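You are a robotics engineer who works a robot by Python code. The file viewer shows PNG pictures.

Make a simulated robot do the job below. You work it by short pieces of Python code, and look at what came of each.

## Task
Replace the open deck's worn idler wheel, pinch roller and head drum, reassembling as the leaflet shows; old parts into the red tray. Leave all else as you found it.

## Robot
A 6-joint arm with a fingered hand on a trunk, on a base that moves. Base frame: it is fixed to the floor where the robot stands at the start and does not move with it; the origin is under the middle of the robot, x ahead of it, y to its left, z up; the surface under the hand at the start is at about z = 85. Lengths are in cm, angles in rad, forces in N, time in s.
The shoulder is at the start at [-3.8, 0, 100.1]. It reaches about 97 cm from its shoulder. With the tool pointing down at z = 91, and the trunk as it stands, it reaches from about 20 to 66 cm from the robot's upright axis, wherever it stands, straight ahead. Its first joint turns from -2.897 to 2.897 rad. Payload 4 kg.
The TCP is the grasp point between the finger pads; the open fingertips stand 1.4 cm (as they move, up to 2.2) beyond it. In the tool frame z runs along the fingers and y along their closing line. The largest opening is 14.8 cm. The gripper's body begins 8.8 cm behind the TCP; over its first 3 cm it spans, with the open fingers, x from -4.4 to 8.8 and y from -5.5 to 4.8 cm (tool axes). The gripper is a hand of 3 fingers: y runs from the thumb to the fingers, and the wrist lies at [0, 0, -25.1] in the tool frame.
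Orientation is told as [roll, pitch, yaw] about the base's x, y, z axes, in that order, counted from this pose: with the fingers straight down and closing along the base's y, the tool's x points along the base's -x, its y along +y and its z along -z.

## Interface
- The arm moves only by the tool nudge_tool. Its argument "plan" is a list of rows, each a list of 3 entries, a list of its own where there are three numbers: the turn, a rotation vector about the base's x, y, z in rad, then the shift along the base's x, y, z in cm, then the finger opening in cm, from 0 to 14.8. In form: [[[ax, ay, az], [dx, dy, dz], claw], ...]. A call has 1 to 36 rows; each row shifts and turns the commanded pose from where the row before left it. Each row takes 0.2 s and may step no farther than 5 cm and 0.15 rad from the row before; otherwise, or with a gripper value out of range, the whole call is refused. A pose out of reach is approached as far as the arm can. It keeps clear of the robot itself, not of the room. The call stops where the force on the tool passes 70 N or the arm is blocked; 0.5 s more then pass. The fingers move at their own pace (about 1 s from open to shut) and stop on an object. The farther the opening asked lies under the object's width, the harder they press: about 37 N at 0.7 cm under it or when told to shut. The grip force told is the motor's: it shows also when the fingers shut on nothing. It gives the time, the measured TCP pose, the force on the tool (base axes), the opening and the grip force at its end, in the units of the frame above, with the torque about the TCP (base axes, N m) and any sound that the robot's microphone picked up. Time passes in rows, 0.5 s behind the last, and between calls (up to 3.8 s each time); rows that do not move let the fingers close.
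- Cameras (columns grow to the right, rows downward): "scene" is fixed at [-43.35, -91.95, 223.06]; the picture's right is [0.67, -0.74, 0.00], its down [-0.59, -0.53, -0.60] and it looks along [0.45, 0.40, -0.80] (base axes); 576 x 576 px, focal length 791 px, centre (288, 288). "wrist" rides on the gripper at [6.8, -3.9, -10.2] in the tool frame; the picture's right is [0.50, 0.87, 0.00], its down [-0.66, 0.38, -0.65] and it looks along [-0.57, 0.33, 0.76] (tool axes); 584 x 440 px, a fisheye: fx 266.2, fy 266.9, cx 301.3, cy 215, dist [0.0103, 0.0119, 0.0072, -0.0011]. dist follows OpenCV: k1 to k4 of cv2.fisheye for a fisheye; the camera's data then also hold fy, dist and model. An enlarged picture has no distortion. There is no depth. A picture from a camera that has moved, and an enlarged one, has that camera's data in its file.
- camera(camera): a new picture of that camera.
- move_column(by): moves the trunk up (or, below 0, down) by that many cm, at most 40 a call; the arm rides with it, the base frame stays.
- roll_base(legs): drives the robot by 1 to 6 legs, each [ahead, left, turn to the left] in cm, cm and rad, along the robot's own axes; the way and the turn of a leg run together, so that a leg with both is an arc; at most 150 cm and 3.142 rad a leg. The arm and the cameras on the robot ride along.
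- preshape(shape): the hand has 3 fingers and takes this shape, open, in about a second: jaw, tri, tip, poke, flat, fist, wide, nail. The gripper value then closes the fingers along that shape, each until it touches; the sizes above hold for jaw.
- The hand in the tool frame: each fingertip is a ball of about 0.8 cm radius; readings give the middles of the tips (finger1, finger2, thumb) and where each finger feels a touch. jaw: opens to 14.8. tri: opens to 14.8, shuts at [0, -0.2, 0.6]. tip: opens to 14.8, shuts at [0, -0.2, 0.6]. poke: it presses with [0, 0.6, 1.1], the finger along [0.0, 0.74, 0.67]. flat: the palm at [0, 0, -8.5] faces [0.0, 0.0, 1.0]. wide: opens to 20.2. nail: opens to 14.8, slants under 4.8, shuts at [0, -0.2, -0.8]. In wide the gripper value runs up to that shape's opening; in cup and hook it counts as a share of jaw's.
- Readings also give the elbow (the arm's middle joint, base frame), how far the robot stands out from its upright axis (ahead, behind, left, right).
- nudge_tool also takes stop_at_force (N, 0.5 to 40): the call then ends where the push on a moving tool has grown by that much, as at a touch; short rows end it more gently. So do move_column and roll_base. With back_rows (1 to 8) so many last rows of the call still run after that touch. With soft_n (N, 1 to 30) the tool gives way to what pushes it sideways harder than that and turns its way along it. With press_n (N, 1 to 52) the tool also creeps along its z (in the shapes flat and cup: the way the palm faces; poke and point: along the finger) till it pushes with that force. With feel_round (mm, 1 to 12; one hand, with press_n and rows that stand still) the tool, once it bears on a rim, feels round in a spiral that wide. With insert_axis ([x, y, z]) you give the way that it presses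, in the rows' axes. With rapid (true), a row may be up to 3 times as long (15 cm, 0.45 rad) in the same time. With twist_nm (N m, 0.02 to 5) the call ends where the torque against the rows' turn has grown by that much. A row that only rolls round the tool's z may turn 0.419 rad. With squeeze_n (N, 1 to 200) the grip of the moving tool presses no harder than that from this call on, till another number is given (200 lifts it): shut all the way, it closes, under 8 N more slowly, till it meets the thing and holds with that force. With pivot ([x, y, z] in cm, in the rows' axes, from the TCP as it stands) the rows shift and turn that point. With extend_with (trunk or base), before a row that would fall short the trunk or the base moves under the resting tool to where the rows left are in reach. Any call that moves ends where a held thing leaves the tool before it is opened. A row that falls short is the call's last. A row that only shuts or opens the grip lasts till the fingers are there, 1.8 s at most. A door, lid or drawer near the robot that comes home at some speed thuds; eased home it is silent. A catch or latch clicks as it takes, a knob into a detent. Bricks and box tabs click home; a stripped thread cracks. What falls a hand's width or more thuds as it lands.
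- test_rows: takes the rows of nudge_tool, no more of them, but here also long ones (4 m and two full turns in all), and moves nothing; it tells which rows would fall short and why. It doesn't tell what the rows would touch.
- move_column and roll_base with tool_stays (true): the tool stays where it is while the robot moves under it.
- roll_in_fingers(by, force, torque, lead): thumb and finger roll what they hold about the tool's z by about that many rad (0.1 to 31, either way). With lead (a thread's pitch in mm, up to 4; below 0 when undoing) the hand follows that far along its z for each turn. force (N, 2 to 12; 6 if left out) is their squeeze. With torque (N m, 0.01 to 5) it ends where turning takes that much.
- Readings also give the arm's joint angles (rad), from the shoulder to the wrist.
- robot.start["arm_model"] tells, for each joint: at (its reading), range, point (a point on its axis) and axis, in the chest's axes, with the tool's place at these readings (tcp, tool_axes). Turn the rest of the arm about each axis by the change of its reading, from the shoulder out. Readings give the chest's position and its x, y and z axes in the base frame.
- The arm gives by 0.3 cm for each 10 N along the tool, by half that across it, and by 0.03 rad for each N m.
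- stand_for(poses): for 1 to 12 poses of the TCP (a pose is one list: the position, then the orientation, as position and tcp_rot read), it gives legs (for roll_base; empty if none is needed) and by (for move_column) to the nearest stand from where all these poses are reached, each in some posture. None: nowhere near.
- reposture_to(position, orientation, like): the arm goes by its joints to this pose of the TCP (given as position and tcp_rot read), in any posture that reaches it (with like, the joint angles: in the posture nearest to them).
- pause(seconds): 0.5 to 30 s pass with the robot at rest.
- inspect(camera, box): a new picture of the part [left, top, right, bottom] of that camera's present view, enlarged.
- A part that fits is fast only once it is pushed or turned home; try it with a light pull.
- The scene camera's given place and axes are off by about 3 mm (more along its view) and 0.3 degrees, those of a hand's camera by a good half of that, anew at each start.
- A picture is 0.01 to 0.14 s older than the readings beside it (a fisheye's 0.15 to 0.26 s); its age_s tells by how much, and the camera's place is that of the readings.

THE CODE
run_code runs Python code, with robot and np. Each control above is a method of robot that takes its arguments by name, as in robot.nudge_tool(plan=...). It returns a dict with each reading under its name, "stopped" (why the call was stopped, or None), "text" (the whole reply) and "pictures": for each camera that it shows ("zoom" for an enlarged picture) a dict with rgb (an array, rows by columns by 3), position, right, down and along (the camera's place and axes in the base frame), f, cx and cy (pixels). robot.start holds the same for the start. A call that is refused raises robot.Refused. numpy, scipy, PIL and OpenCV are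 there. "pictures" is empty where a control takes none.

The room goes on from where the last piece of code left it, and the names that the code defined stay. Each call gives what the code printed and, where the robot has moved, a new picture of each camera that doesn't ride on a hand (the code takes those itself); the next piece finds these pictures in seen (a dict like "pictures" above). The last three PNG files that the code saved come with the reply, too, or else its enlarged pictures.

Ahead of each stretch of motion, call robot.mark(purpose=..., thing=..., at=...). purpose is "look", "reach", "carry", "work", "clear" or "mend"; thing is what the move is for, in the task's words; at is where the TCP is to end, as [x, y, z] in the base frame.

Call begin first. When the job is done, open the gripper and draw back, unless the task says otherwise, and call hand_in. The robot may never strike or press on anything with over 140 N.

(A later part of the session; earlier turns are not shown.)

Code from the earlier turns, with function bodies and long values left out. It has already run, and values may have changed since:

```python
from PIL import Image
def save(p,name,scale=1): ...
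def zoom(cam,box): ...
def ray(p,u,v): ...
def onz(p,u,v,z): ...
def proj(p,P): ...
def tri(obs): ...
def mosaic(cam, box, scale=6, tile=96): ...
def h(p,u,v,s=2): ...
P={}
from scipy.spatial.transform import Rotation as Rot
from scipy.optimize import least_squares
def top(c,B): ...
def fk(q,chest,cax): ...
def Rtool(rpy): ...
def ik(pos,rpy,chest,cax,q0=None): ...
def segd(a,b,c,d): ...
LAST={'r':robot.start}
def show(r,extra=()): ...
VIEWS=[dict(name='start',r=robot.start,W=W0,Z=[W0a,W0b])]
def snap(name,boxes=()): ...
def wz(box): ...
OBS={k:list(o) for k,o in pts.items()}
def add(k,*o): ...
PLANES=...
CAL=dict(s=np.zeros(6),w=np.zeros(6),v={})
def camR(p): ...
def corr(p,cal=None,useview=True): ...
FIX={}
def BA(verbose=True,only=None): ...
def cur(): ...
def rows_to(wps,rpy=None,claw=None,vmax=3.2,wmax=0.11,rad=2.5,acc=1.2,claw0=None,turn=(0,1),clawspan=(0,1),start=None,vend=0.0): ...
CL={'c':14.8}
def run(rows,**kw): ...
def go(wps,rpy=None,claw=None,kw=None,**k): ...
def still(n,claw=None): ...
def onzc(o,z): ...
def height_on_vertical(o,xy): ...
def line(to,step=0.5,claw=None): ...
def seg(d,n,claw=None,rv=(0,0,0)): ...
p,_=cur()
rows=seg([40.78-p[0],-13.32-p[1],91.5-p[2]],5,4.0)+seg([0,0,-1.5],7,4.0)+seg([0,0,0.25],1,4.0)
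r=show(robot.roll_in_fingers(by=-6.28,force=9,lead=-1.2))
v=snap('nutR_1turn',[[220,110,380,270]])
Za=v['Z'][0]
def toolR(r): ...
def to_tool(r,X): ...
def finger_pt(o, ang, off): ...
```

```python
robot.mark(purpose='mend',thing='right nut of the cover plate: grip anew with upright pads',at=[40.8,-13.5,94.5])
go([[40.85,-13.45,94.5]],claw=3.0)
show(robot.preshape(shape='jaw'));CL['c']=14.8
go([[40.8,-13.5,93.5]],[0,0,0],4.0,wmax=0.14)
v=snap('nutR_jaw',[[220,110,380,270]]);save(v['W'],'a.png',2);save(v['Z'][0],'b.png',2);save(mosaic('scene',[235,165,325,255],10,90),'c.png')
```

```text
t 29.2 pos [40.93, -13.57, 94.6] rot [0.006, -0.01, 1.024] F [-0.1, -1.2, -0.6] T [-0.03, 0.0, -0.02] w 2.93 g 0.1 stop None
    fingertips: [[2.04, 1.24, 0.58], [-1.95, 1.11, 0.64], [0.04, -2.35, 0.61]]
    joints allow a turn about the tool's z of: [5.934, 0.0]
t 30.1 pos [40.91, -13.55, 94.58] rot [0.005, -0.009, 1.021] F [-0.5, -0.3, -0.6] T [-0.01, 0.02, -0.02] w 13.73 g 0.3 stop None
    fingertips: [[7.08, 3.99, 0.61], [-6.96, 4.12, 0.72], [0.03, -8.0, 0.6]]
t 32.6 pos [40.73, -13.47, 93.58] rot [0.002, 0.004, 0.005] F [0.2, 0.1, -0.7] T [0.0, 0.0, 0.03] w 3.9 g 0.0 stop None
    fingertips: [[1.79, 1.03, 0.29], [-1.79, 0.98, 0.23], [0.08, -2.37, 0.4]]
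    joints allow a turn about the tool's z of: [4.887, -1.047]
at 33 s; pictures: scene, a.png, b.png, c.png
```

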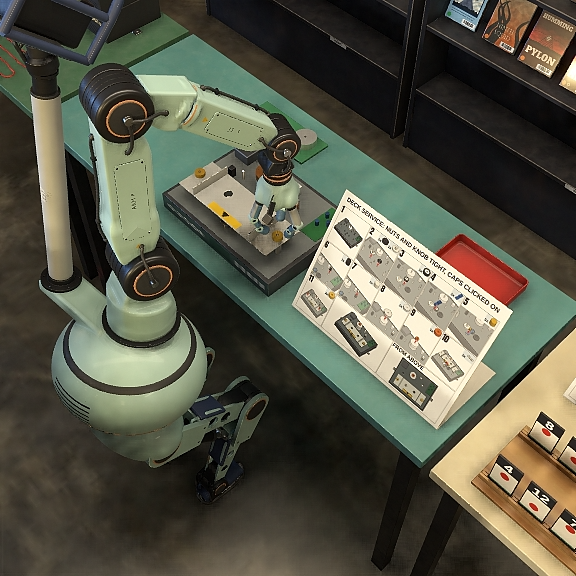

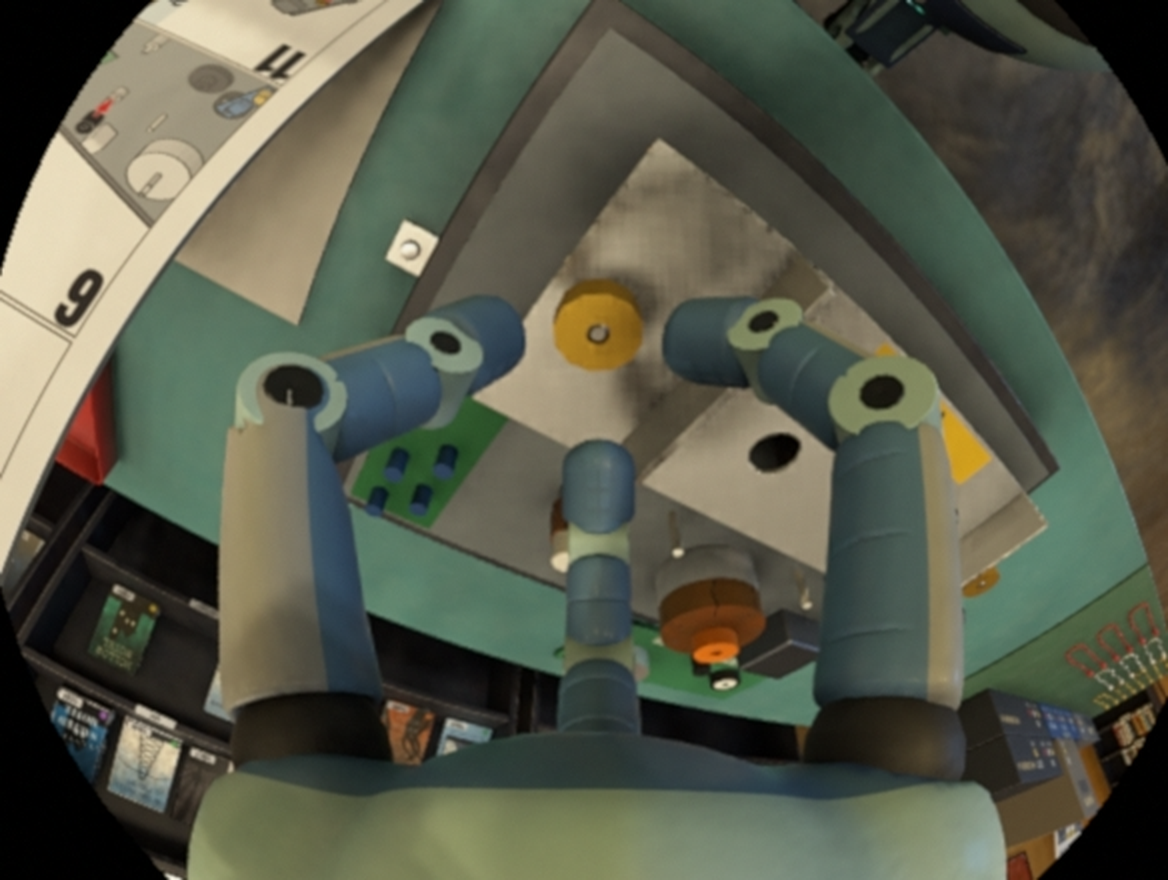

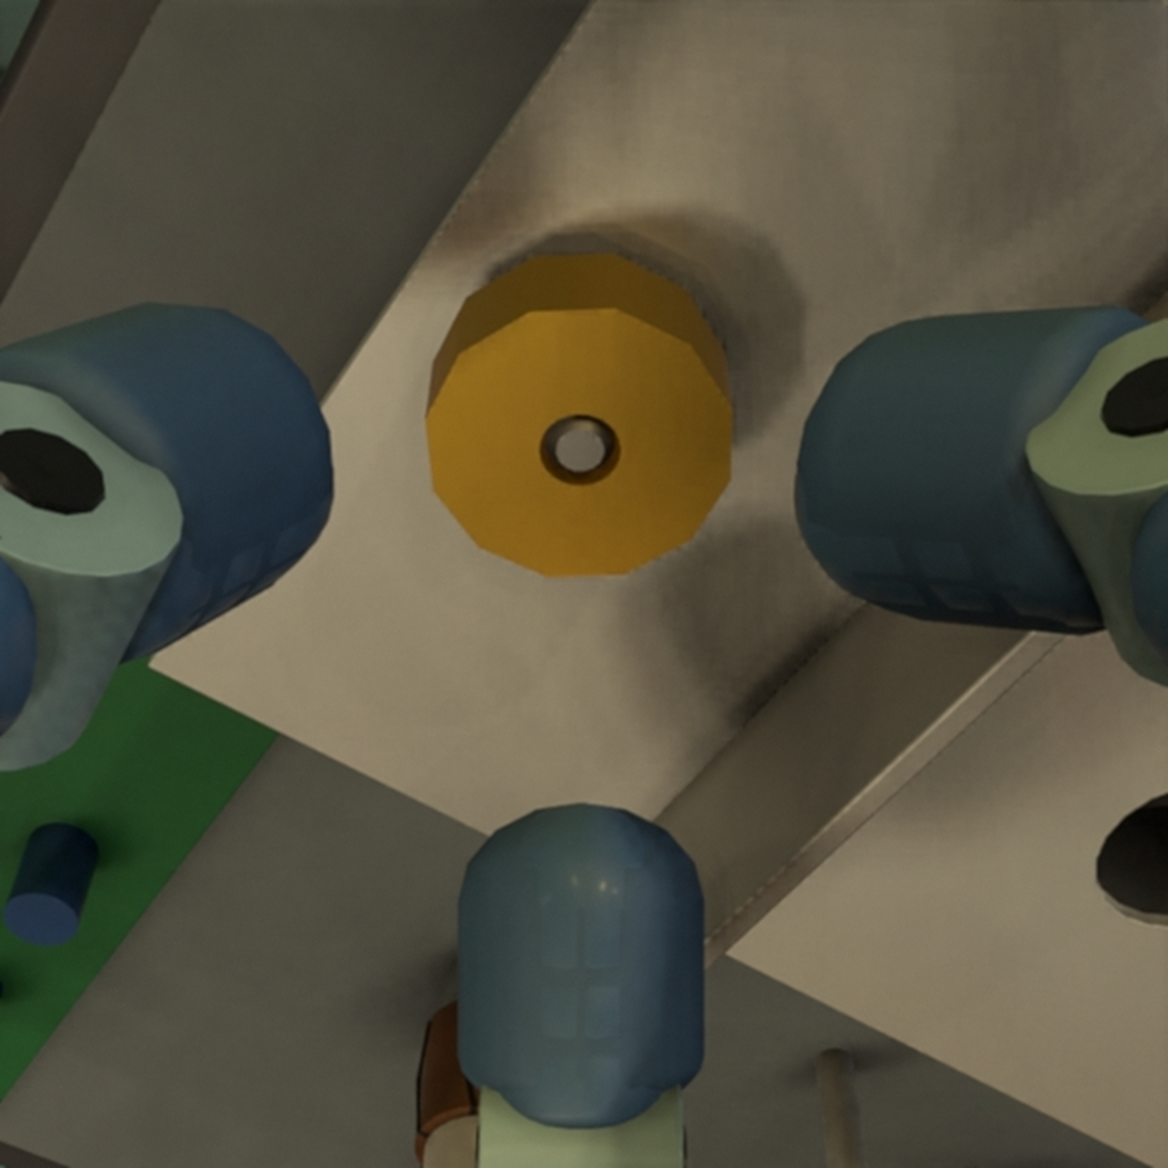

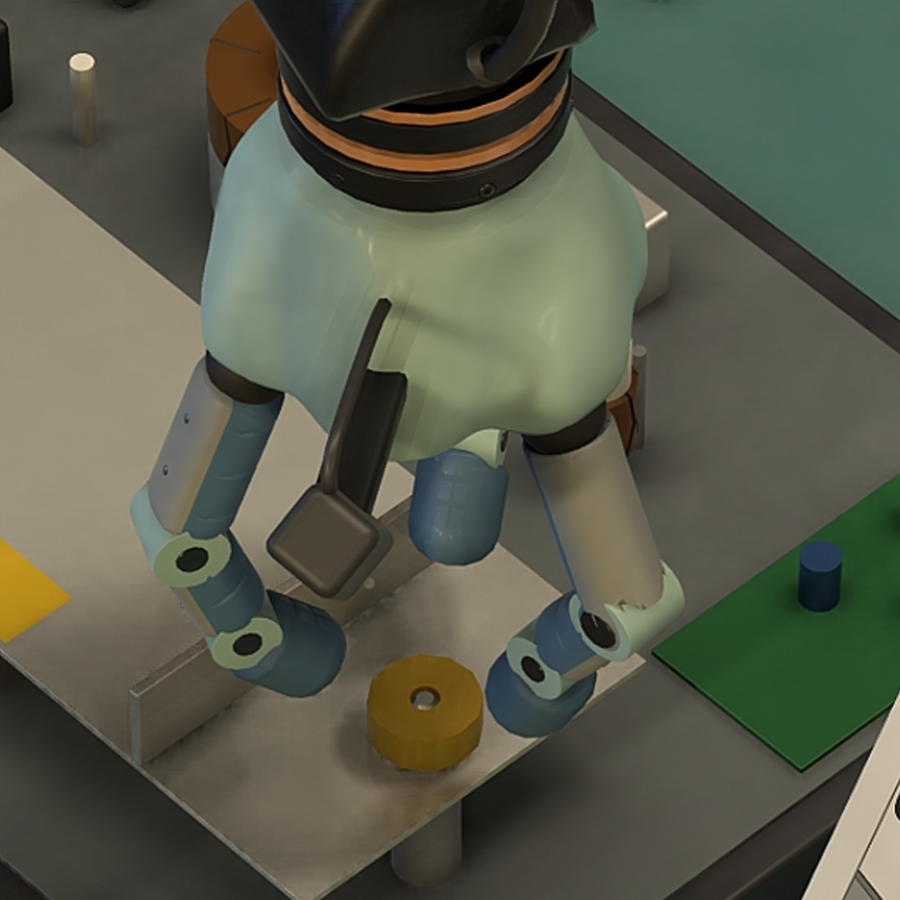

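```python
Za=v['Z'][0];OBS.pop('nutR2',None)
add('nutR',h(Za,580,449));add('plateBR',h(Za,149,665));add('cap1',h(Za,43,918))
add('nutR',h(VIEWS[4]['Z'][0],621,558))
W4=VIEWS[4]['W'];add('plateBR',h(W4,423,279));add('plateFR',h(W4,798,297));add('pcbFL',h(W4,388,297));add('pcbFR',h(W4,372,167));add('cap1',h(W4,275,281));add('cap2',h(W4,203,287));add('tri_tip',h(W4,691,593));add('lab_BR',h(W4,672,529));add('lab_FR',h(W4,718,529));add('plateBL',h(W4,497,705))
import inspect as _i
src=open('/dev/null').read()
VS=np.array([.08,.08,.08,.002,.002,.002])
def BA(verbose=True,only=None):
    keys=[k for k in OBS if len(OBS[k])>=2]
    vs=sorted({o[0]['view'] for k in keys for o in OBS[k] if 'view' in o[0]})
    X0=np.array([tri([(corr(o[0]),o[1],o[2]) for o in OBS[k]])[0] for k in keys])
    K=[];V=[];Dc=[];Rs=[];Ps=[];SG=[]
    for i,k in enumerate(keys):
        for p,u,v_ in OBS[k]:
            R=camR(p);K.append(i);V.append(vs.index(p['view']) if 'view' in p else -1);Dc.append(np.linalg.solve(R,ray(p,u,v_)));Rs.append(R);Ps.append(p['position'])
            SG.append(0.00025 if 'view' not in p else (0.003 if p.get('model')=='fisheye' else 0.0012))
    K,V,Dc,Rs,Ps,sig=map(np.array,(K,V,Dc,Rs,Ps,SG));isw=(V>=0)
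    TC=np.array([VIEWS[i]['r']['position'] for i in vs])
    def unpack(x): return x[:6],x[6:12],x[12:12+6*len(vs)].reshape(-1,6),x[12+6*len(vs):].reshape(-1,3)
    def res(x,raw=False):
        s,w,vv,X=unpack(x)
        m=np.where(isw[:,None],w,s);vv2=np.where(isw[:,None],vv[V],0)
        pos=Ps+np.einsum('nij,nj->ni',Rs,m[:,:3])+vv2[:,:3]
        d=Rot.from_rotvec(vv2[:,3:]).apply(np.einsum('nij,nj->ni',Rs,Rot.from_rotvec(m[:,3:]).apply(Dc)))
        e=X[K]-pos;L=np.linalg.norm(e,axis=1)[:,None];c=np.cross(e/L,d)
        if raw: return np.linalg.norm(c*L,axis=1)
        out=[(c/sig[:,None]).ravel(),s/np.array([.3,.3,.6,.005,.005,.005]),w/np.array([.17,.17,.3,.003,.003,.003]),(vv/VS).ravel()]
        for pl in PLANES:
            z=np.array([X[keys.index(k),2] for k in pl if k in keys])
            if len(z)>1: out.append((z-z.mean())/0.02)
        for k,(val,sg) in FIX.items():
            if k in keys: out.append((X[keys.index(k)]-val)/sg)
        return np.concatenate(out)
    x0=np.r_[CAL['s'],CAL['w'],np.concatenate([CAL['v'].get(i,np.zeros(6)) for i in vs]),X0.ravel()]
    sol=least_squares(res,x0,loss='soft_l1',f_scale=1.5,x_scale='jac',max_nfev=60)
    s,w,vv,X=unpack(sol.x);CAL.update(s=s,w=w,v=dict(zip(vs,vv)))
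    cov=np.linalg.inv(sol.jac.T@sol.jac);sd=np.sqrt(np.diag(cov))
    e=res(sol.x,True)
    for i,k in enumerate(keys):
        P[k]=X[i]
        if verbose and (only is None or k in only): print(k,X[i],'sd',unpack(sd)[3][i],'res',e[K==i])
    print('s',s[:3],s[3:]*1000,'w',w[:3],w[3:]*1000,'sd',sd[6:9],sd[9:12]*1000,'cost',round(sol.cost,1))
    if verbose:
        for i in vs[-8:]: print(i,VIEWS[i]['name'],CAL['v'][i][:3],CAL['v'][i][3:]*1000)
BA(only=['nutR','nutL','plateBR','plateFR','knob'])
show(robot.pause(seconds=0.5))
```

```text
nutR [ 40.67 -13.43  90.79] sd [0.09 0.09 0.23] res [0.06 0.03 0.01 0.01 0.   0.02]
nutL [42.85 13.4  90.78] sd [0.12 0.14 0.24] res [0.02 0.01 0.02 0.02]
knob [54.79  2.43 90.78] sd [0.12 0.12 0.25] res [0.01 0.01 0.   0.01]
plateFR [ 35.38 -14.71  89.4 ] sd [0.1  0.1  0.24] res [0.02 0.01 0.06]
plateBR [ 45.69 -15.54  89.4 ] sd [0.1  0.09 0.24] res [0.15 0.02 0.01 0.01 0.01 0.02]
s [-0.04 -0.2  -0.12] [-0.39  1.84 -2.25] w [ 0.11 -0.06  0.01] [-0.3   1.21  0.24] sd [0.09 0.14 0.19] [1.73 1.77 2.09] cost 49.3
0 start [0.01 0.04 0.04] [ 0.05 -0.54  0.2 ]
1 afterbase [-0.13 -0.03  0.04] [ 0.06 -0.97 -0.41]
2 nutR_hover [ 0.06  0.02 -0.05] [ 0.22  0.07 -1.1 ]
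3 nutR_down [ 0.03 -0.08 -0.05] [-0.4   0.64 -0.7 ]
4 nutR_1turn [-0.01 -0.02 -0.  ] [-0.67  0.32  2.12]
5 nutR_jaw [0.   0.06 0.01] [0.59 0.16 0.46]
t 33.1 pos [40.73, -13.47, 93.58] rot [0.002, 0.004, 0.009] F [-0.3, -0.1, 0.8] T [-0.01, 0.03, 0.02] w 3.51 g 0.1 stop None
    mean force: [-0.22, 0.26, -0.32]
    fingertips: [[2.31, 1.27, 0.49], [-2.34, 1.32, 0.5], [-0.02, -2.8, 0.58]]
at 33 s; pictures: scene
```

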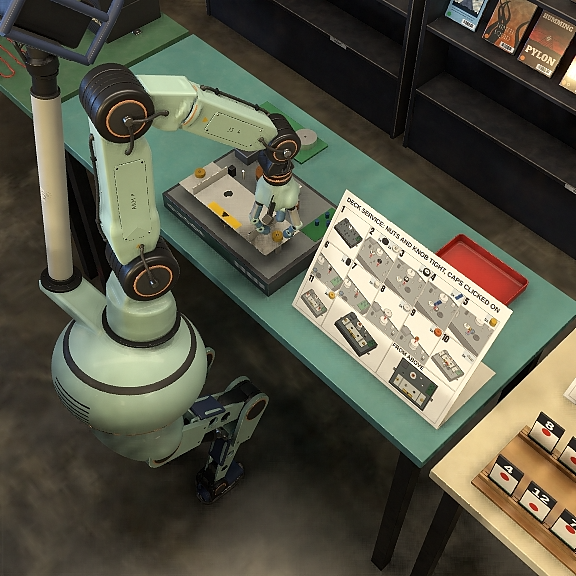

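```python
EST=dict(p=np.array([40.73,-13.43,93.58]),yaw=0.005)
def wrap(a): return (a+np.pi)%(2*np.pi)-np.pi
def cur(): return EST['p'].copy(),np.array([0,0,EST['yaw']])
def sync(r,K=1.0):
    EST['p']=EST['p']+K*(np.array(r['position'])-EST['p']);EST['yaw']+=K*wrap(r['tcp_rot'][2]-EST['yaw'])
def run(rows,**kw):
    r=robot.nudge_tool(plan=rows,**kw);CL['c']=rows[-1][2];show(r)
    EST['p']=EST['p']+np.sum([x[1] for x in rows],0);EST['yaw']+=np.sum([x[0][2] for x in rows])
    if r['stopped'] or 'a touch in row' in r['text'] or 'press_n' in kw or 'soft_n' in kw: sync(r)
    elif np.linalg.norm(r['ft_force'])<2.5: sync(r,0.4)
    return r
def spin(a,claw=None,mx=0.41):
    n=int(np.ceil(abs(a)/mx+0.8)) if abs(a)>mx else 2
    w=np.ones(n);w[0]=w[-1]=0.6;w=w/w.sum()*a
    return [[[0,0,float(x)],[0,0,0],float(CL['c'] if claw is None else claw)] for x in w]
NR=np.array([40.68,-13.42])
robot.mark(purpose='reach',thing='right nut of the cover plate',at=[40.7,-13.4,91.0])
p,_=cur()
rows=spin(-4.4-EST['yaw'],3.3)+seg([NR[0]-p[0],NR[1]-p[1],91.6-p[2]],3,3.3)+seg([0,0,-0.6],2,3.3)
r=run(rows);print(r['joint angles'])
robot.mark(purpose='work',thing='right nut of the cover plate: unscrew',at=[40.7,-13.4,91.3])
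r=run(still(1,0)+still(2,0),squeeze_n=12)
v=snap('nutR_grip',[[220,110,380,270]]);save(v['W'],'a.png',2);save(v['Z'][0],'b.png',2);save(mosaic('scene',[235,165,325,255],10,90),'c.png')
```

```text
t 36.8 pos [40.73, -13.57, 90.91] rot [-0.001, 0.002, 1.886] F [0.2, 0.9, 0.4] T [0.02, 0.0, 0.01] w 3.34 g 0.0 stop None
    fingertips: [[2.09, 1.22, 0.6], [-2.11, 1.18, 0.59], [0.04, -2.39, 0.54]]
    joints allow a turn about the tool's z of: [0.524, -5.411]
[0.344, -0.19, 0.0, 2.349, 0.091, 0.798, 2.424]
t 38.1 pos [40.75, -13.57, 90.89] rot [-0.001, 0.002, 1.886] F [1.0, -1.0, -0.4] T [0.02, 0.0, -0.03] w 2.2 g 8.2 stop None
    mean force: [0.14, 0.03, 0.56]
    fingertips: [[1.6, 0.9, 0.51], [-1.61, 0.88, 0.48], [-0.01, -1.83, 0.56]]
    touch: [[1.13, 0.65, 0.51], [-1.09, 0.7, 0.51], [-0.02, -1.16, 0.5]]
    joints allow a turn about the tool's z of: [0.524, -5.411]
at 38 s; pictures: scene, a.png, b.png, c.png
```

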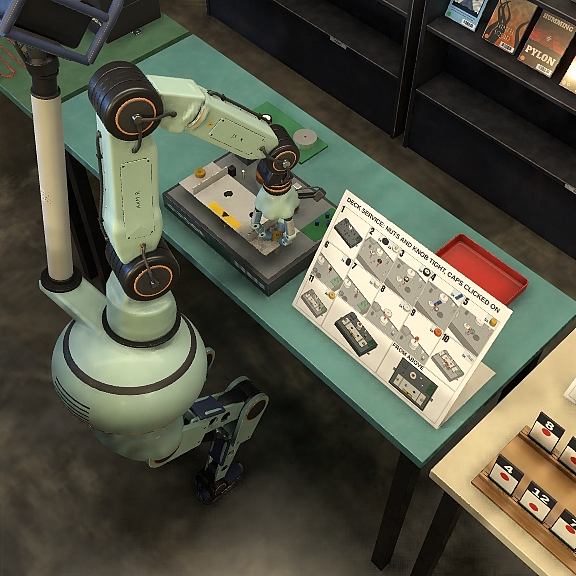

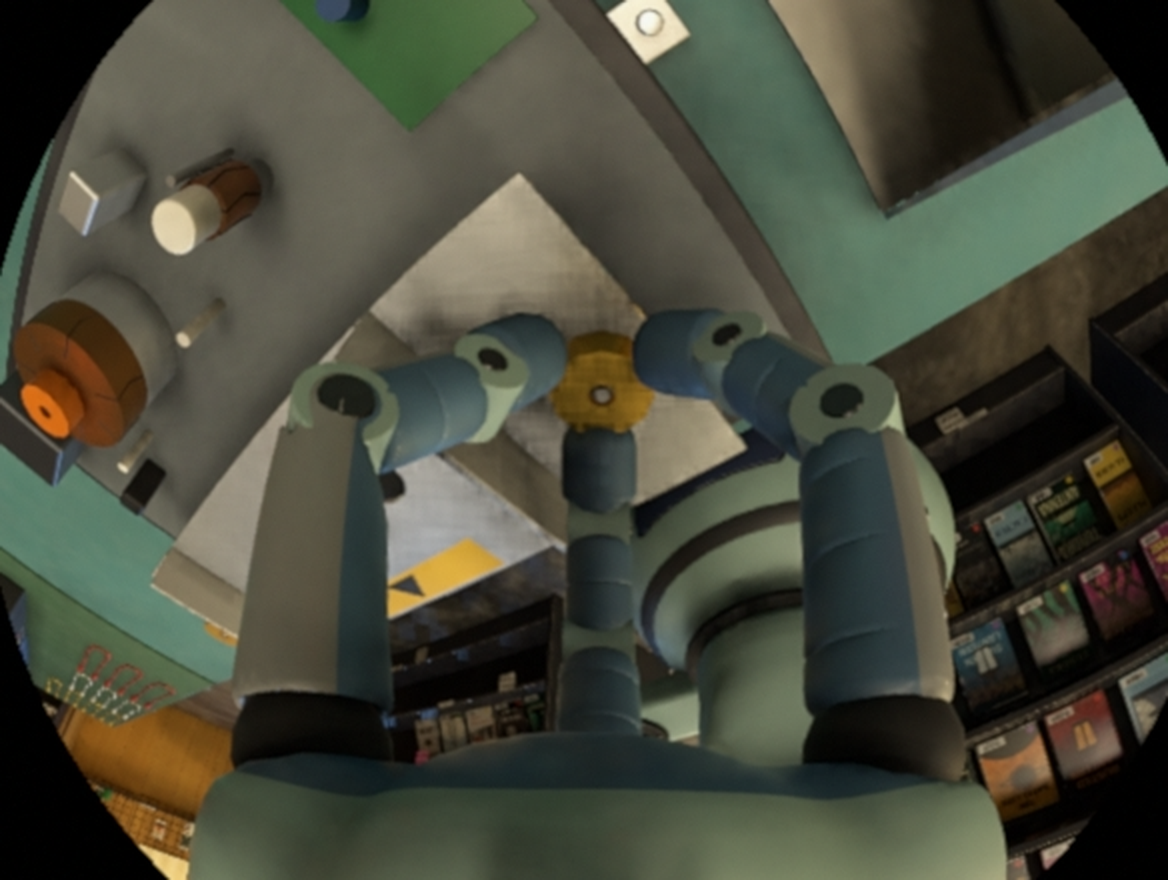

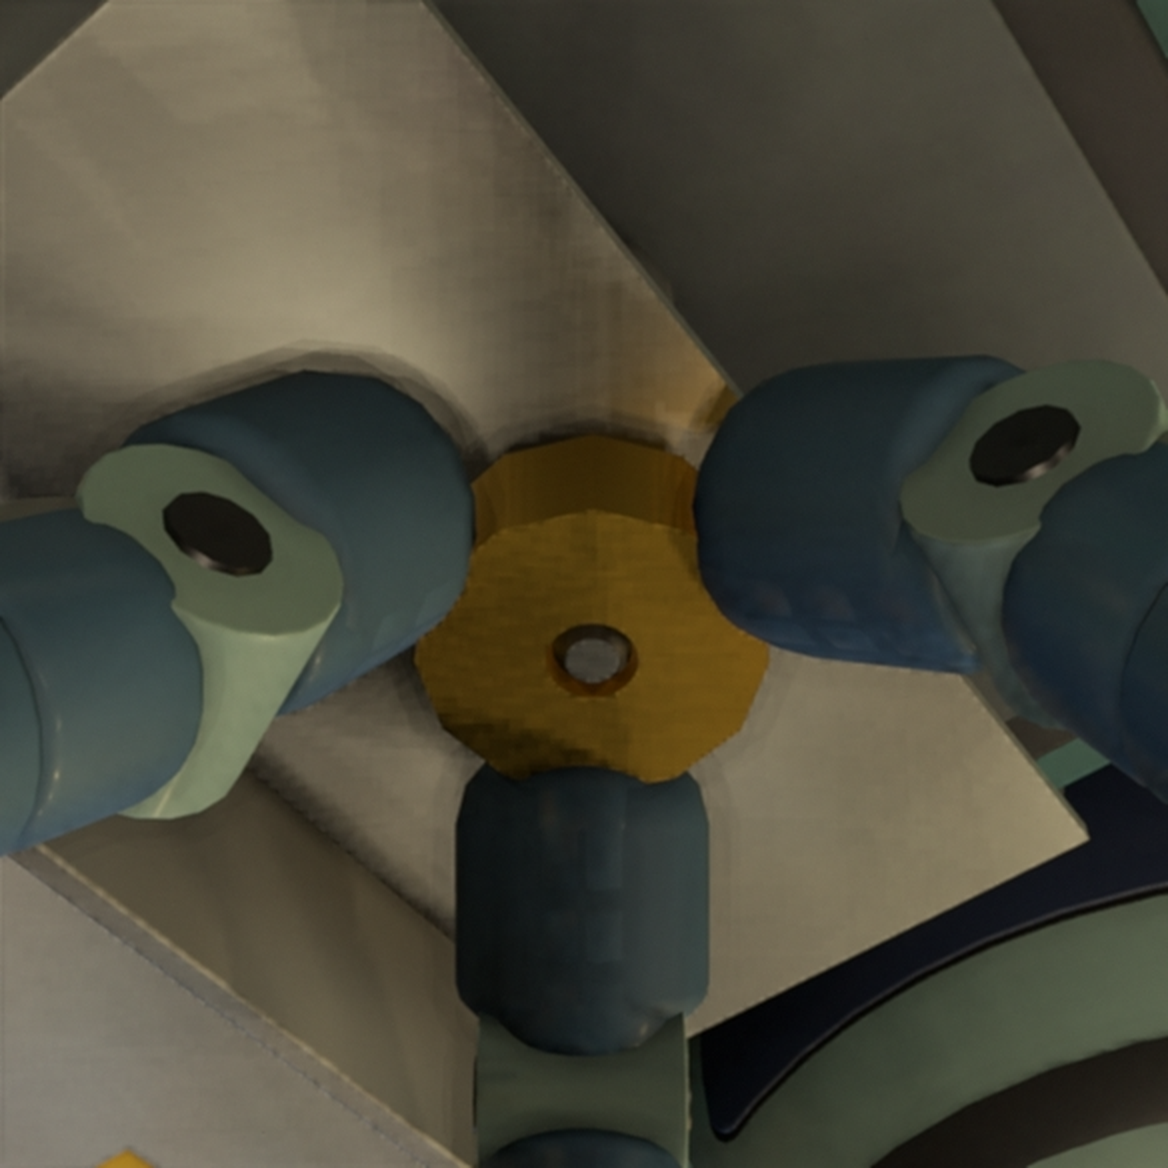

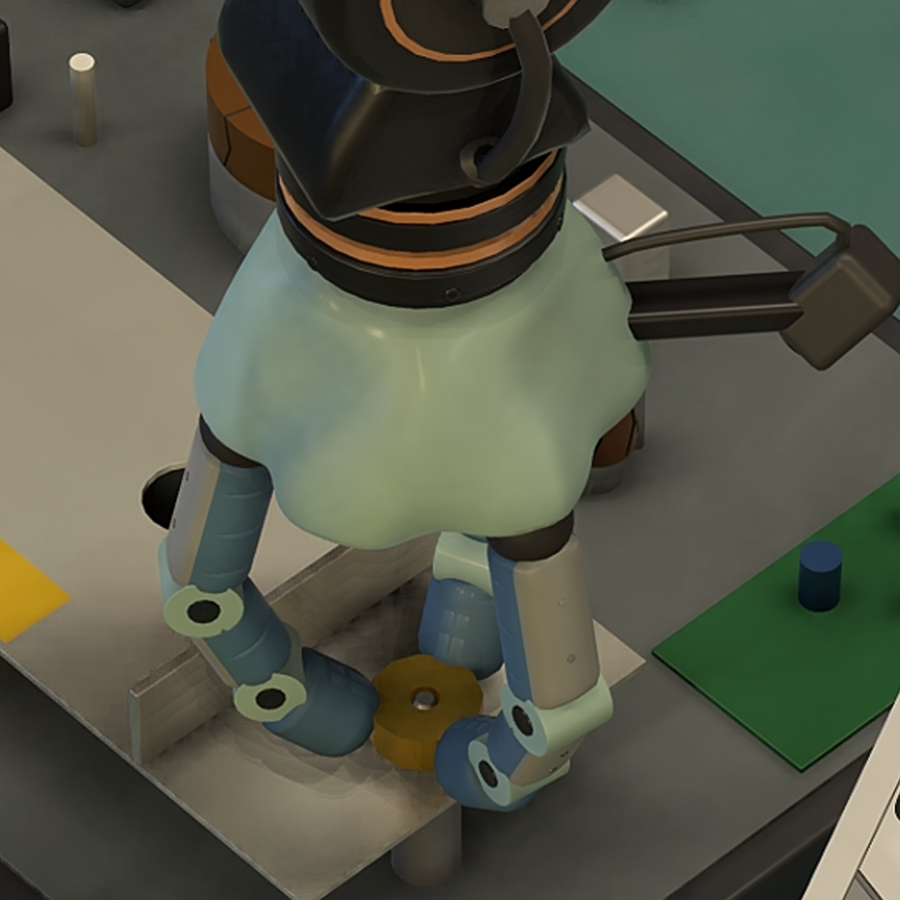

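```python
Zg=v['Z'][0];Wg=v['W']
add('nutR',h(Zg,594,661));add('plateFR',h(Zg,1089,838));add('plateBR',h(Wg,520,173));add('pcbFL',h(Wg,411,130));add('pcbFR',h(Wg,537,16));add('knob',h(Wg,45,411));add('capW',h(Wg,175,229));add('pinR',h(Wg,184,340));add('pinL',h(Wg,124,466));add('lab_FR',h(Wg,503,565));add('lab_BR',h(Wg,469,539))
def stroke(a,dz=0.0,n=None):
    n=n or int(np.ceil(abs(a)/0.38+0.8));w=np.ones(n);w[0]=w[-1]=0.6;w=w/w.sum()*a
    return [[[0,0,float(x)],[0,0,0],0.0] for x in w]
r=run(stroke(2.6)+still(2),twist_nm=0.5)
v=snap('nutR_s1',[[260,160,340,240]]);save(v['Z'][0],'b.png',2);save(v['W'],'a.png',2)
```

```text
t 40.3 pos [40.53, -13.56, 90.9] rot [-0.005, 0.001, -1.792] F [-4.0, 0.0, -0.2] T [0.05, 0.03, -0.07] w 2.21 g 12.3 stop None
    mean force: [-4.31, -1.04, 0.37]
    fingertips: [[1.47, 0.77, 0.46], [-1.62, 0.88, 0.54], [-0.01, -1.83, 0.56]]
    touch: [[1.02, 0.56, 0.52], [-1.1, 0.64, 0.59], [0.06, -1.33, 0.51]]
    joints allow a turn about the tool's z of: [3.142, -2.793]
at 40 s; pictures: scene, b.png, a.png
```

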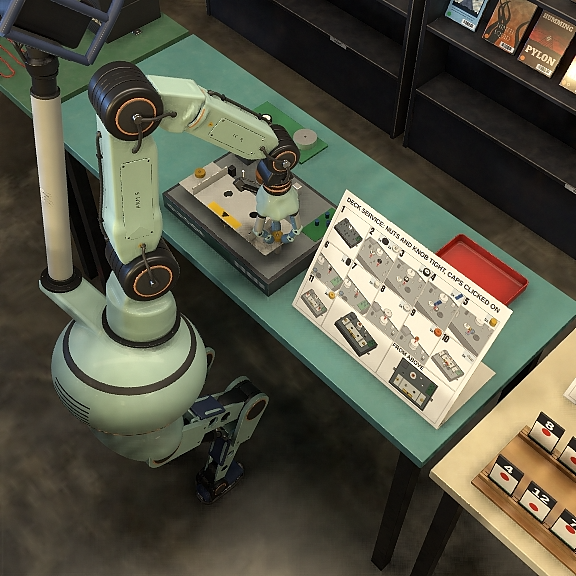

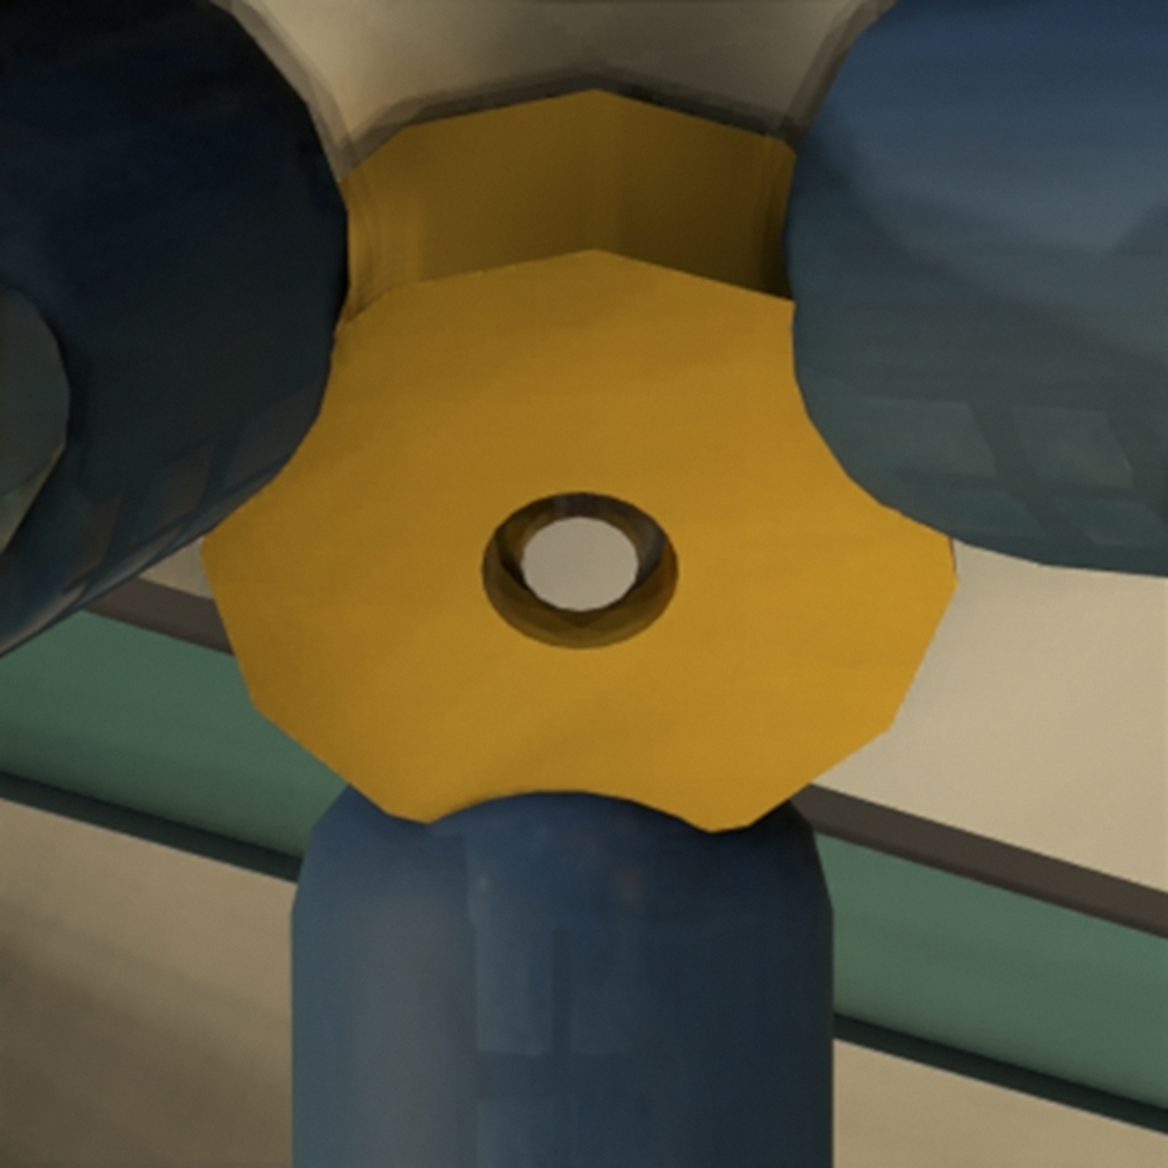

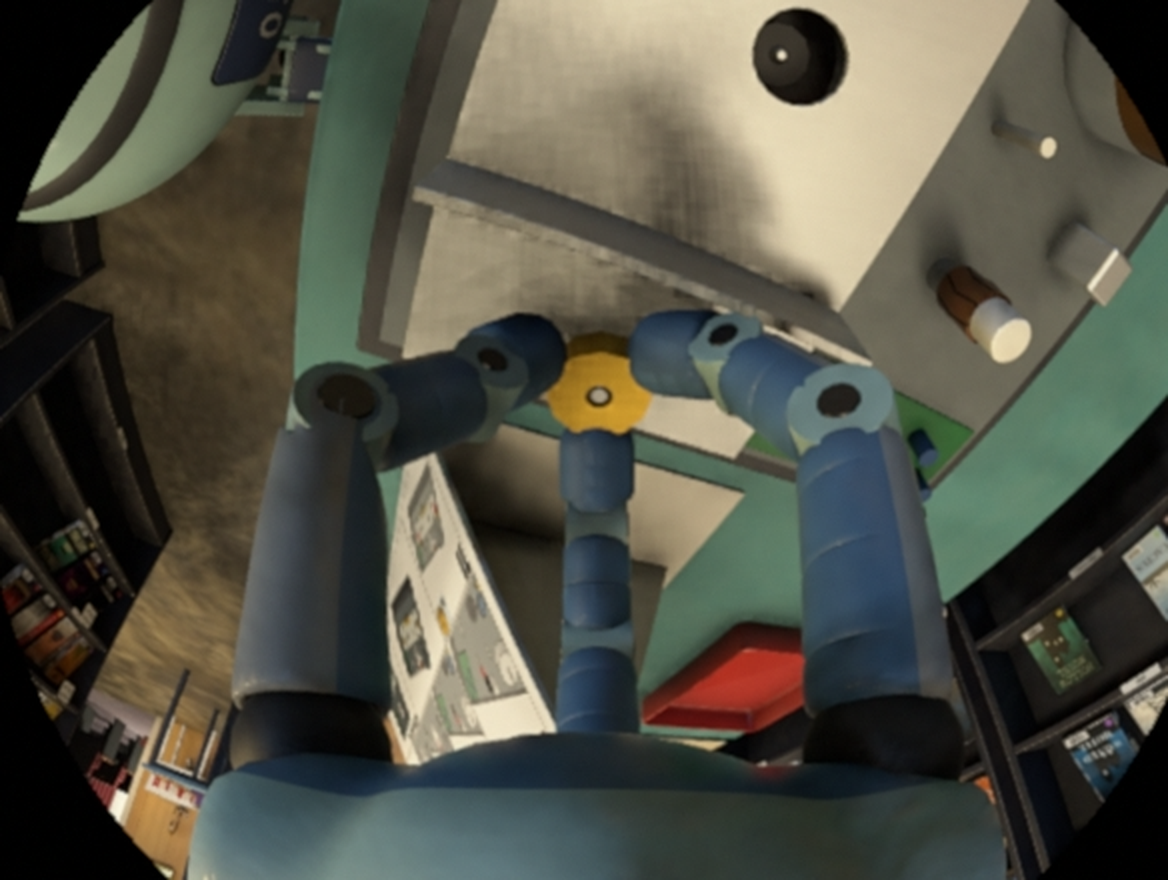

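```python
W=v['W']
add('nutR',h(v['Z'][0],580,565));add('capW',h(W,1011,339));add('pinR',h(W,1048,148));add('holeR',h(W,799,56));add('ribR_F_top',h(W,415,195))
BA(only=['nutR','nutL','plateBR','ribR_F_top','ribR_B_top','capW','knob'])
for off in (0.8,0.95):
    print(finger_pt(h(Zg,217,534),-np.pi/2,off),finger_pt(h(Zg,1024,445),np.pi/6,off))
def crop(z,box,name,s=4):
    im=Image.fromarray(z['rgb']).crop(box);im=im.resize((im.width*s,im.height*s),Image.BICUBIC);im.save(name)
z=wz([280,178,320,218]);save(z,'a.png',1.5)
crop(VIEWS[3]['Z'][0],(258,290,318,350),'b.png',14)
crop(Zg,(267,300,327,360),'c.png',14)
```

```text
nutR [ 40.66 -13.46  90.82] sd [0.04 0.04 0.23] res [0.05 0.03 0.01 0.01 0.   0.02 0.   0.01]
nutL [42.82 13.35 90.8 ] sd [0.08 0.1  0.23] res [0.02 0.01 0.03 0.03]
knob [54.76  2.42 90.79] sd [0.08 0.08 0.24] res [0.01 0.01 0.   0.01 0.03]
capW [52.08 -8.36 89.59] sd [0.07 0.06 0.24] res [0.01 0.08 0.03 0.08 0.03]
plateBR [ 45.69 -15.56  89.41] sd [0.05 0.05 0.23] res [0.15 0.02 0.01 0.01 0.01 0.02 0.02]
ribR_F_top [35.84 -9.23 91.78] sd [0.05 0.05 0.23] res [0.01 0.02 0.01 0.04]
ribR_B_top [ 46.14 -10.03  91.77] sd [0.05 0.05 0.23] res [0.05 0.01 0.02]
s [-0.03 -0.22 -0.1 ] [-0.53  1.9  -3.1 ] w [ 0.11 -0.07 -0.01] [-0.37  0.85  0.15] sd [0.04 0.14 0.17] [1.54 1.65 1.93] cost 59.5
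0 start [0.02 0.03 0.05] [-0.16 -0.55  1.  ]
1 afterbase [-0.13 -0.03  0.05] [-0.17 -1.12  0.32]
2 nutR_hover [ 0.07 -0.   -0.04] [ 0.07  0.28 -0.35]
3 nutR_down [ 0.05 -0.1  -0.05] [-0.42  0.51 -0.68]
4 nutR_1turn [-0.02 -0.02  0.  ] [-0.67  0.3   2.56]
5 nutR_jaw [0.02 0.05 0.01] [0.57 0.   0.62]
6 nutR_grip [-0.06 -0.01  0.  ] [ 0.65  0.26 -0.61]
7 nutR_s1 [ 0.01  0.07 -0.04] [ 0.68 -0.67 -2.72]
[ 2.95 -1.76] [ 3.35 -1.14]
[ 2.97 -1.98] [ 3.37 -1.37]
at 40 s; pictures: a.png, b.png, c.png
```

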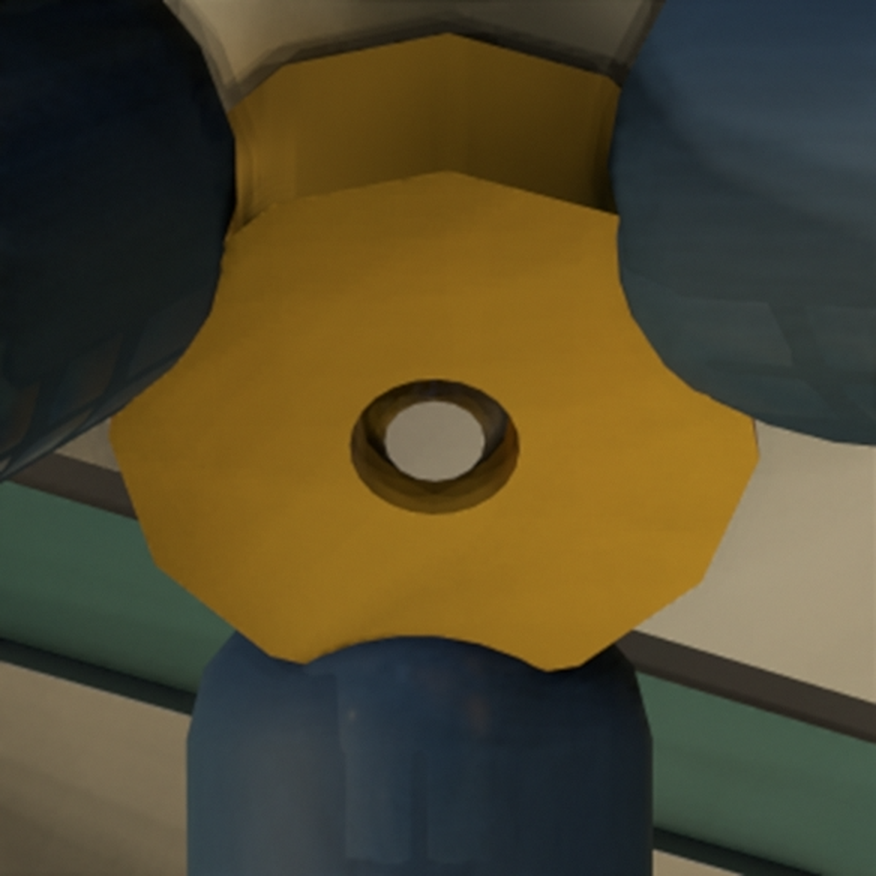

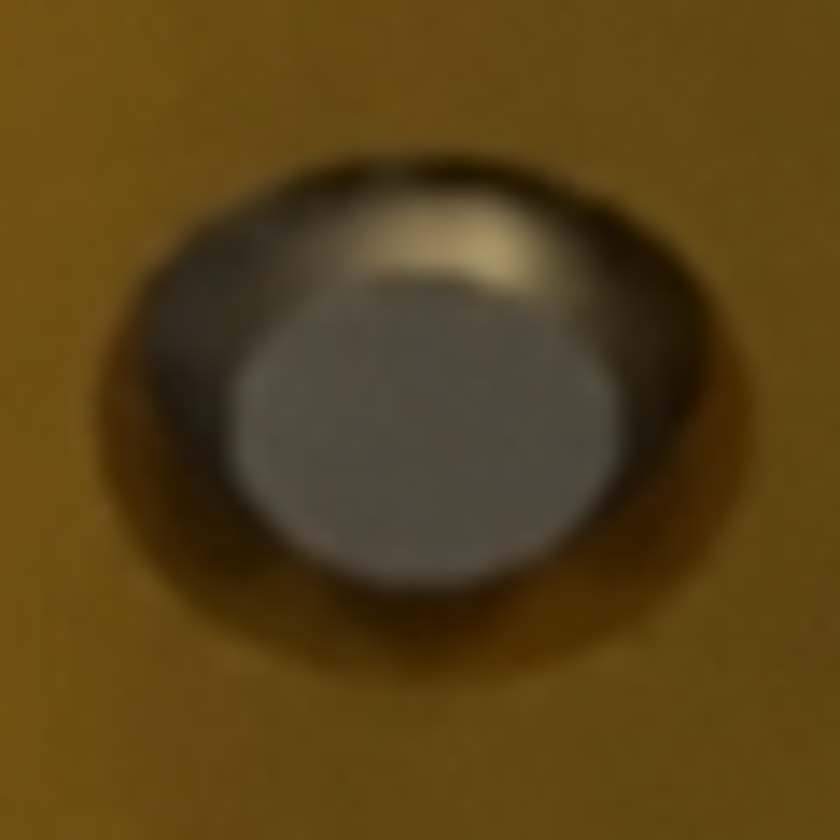

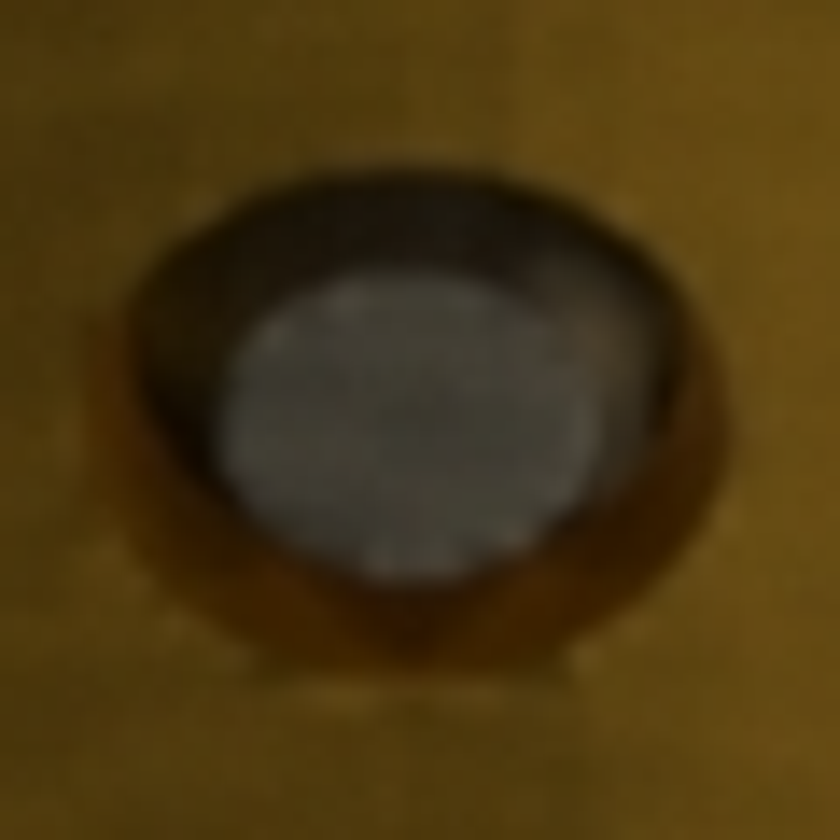

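```python
QUIET={'q':False}
def brief(r,tag=''):
    LAST['r']=r
    m=r.get('mean force',r['ft_force'])
    print(tag,'t',r['t'],'p',r['position'],'yaw',r['tcp_rot'][2],'F',m,'Tz',r['ft_torque'][2],'w',r['grip_width'],'g',r['grasp_force'],'tipz',[x[2] for x in r['fingertips']],r['stopped'] or '')
_show=show
def show(r):
    if QUIET['q']: brief(r);return r
    return _show(r)
def mf(r): return np.array(r.get('mean force',r['ft_force']),float)
def pulltest(dz=0.2,dxy=(0,0)):
    r=run(seg([dxy[0],dxy[1],dz],1,0)+still(3,0));return r
def regrip_stroke(y0,y1,dz,lift=0.4,pull=0.2,op=3.2,dxy=(0,0),**kw):
    """open, wind back to y0, grip dz higher than the last grip, turn to y1"""
    rows=still(1,op)+seg([0,0,lift],1,op)+spin(y0-EST['yaw'],op)+seg([dxy[0],dxy[1],-lift-pull+dz],2,op)+still(1,0)+stroke(y1-y0)
    return rows
QUIET['q']=True
r=pulltest(0.2,(-0.05,0))
rows=regrip_stroke(-4.5,-1.75,0.05)+seg([0,0,0.2],1,0)+still(3,0)
print(len(rows));r=run(rows);print(r['text'])
z=zoom('wrist',[275,173,325,223]);save(z,'a.png',1.5)
```

```text
 t 41.2 p [40.51, -13.55, 90.95] yaw -1.792 F [-2.23, -1.7, -4.19] Tz -0.04 w 2.21 g 12.2 tipz [0.46, 0.49, 0.56] 
26
 t 48.2 p [40.43, -13.38, 91.12] yaw -1.745 F [-1.99, -2.92, -2.62] Tz -0.05 w 2.12 g 11.7 tipz [0.53, 0.49, 0.6] 
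t: 48.2
position: [40.43, -13.38, 91.12]
tcp_rot: [-0.004, -0.001, -1.745]
ft_force: [-2.1, -2.6, -3.1]
mean force: [-1.99, -2.92, -2.62]
ft_torque: [-0.03, 0.07, -0.05]
grip_width: 2.12
grasp_force: 11.7
shape: jaw
fingertips: [[1.54, 0.89, 0.53], [-1.53, 0.95, 0.49], [-0.04, -1.65, 0.6]]
touch: [[1.1, 0.7, 0.49], [-1.21, 0.54, 0.54], [-0.01, -1.15, 0.57]]
joint angles: [0.344, -0.19, 0.0, 2.347, 0.091, 0.805, -0.229]
elbow: [15.31, -2.92, 137.67]
joints allow a turn about the tool's z of: [3.142, -2.793]
trunk travel left (down, up): [-15.0, 16.7]
robot x, y, heading: [14.75, -3.82, -0.005]
stands out: [31.6, 31.6, 34.4, 26.0]
chest position: [8.05, -4.17, 100.58]
chest axes: [[0.9806, -0.0025, -0.1959], [0.0027, 1.0, 0.0003], [0.1959, -0.0008, 0.9806]]
at 48 s; pictures: scene, a.png
```

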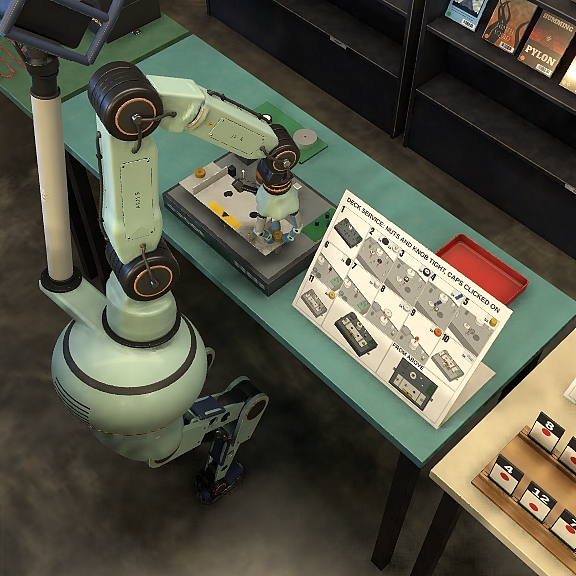

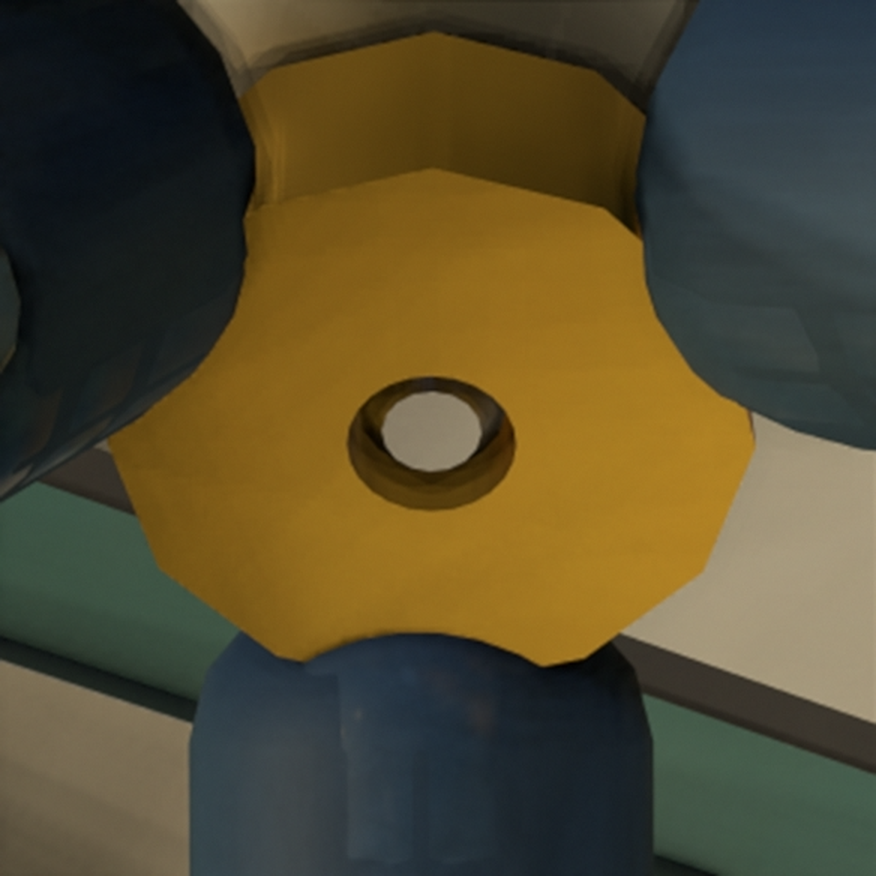

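```python
TURNED={'R':0.79+2.6+2.75}
def undo_loop(key,y0,y1,nmax,pitch=0.1,dxy=(0,0),**k):
    for i in range(nmax):
        rows=regrip_stroke(y0,y1,pitch*(y1-y0)/(2*np.pi),dxy=dxy if i==0 else (0,0),**k)+seg([0,0,0.2],1,0)+still(3,0)
        r=run(rows);TURNED[key]+=y1-y0
        if r['stopped'] or r['grip_width']<1.7 or mf(r)[2]>-1.3: break
    print('turns',TURNED[key]/2/np.pi);return r
r=undo_loop('R',-4.5,-1.75,5,dxy=(-0.02,-0.03))
z=zoom('wrist',[275,173,325,223]);save(z,'a.png',1.5)
```

```text
t 55.6 p [40.5, -13.53, 91.09] yaw -1.743 F [-3.14, -1.32, -4.38] Tz -0.02 w 2.06 g 12.0 tipz [0.5, 0.49, 0.6] 
 t 62.9 p [40.55, -13.42, 91.05] yaw -1.745 F [-0.79, -0.25, -4.63] Tz 0.0 w 2.24 g 12.6 tipz [0.5, 0.51, 0.49] 
 t 70.0 p [40.52, -13.63, 91.08] yaw -1.743 F [-3.37, -4.73, -2.14] Tz -0.03 w 2.01 g 12.0 tipz [0.61, 0.48, 0.6] 
 t 77.4 p [40.61, -13.45, 91.24] yaw -1.748 F [0.12, 0.03, -3.43] Tz -0.02 w 2.06 g 12.3 tipz [0.61, 0.57, 0.53] 
 t 84.2 p [40.61, -13.48, 91.37] yaw -1.74 F [-0.47, -0.7, -0.44] Tz 0.02 w 2.0 g 8.3 tipz [0.61, 0.57, 0.61] 
turns 3.1655918180977984
at 84 s; pictures: scene, a.png
```

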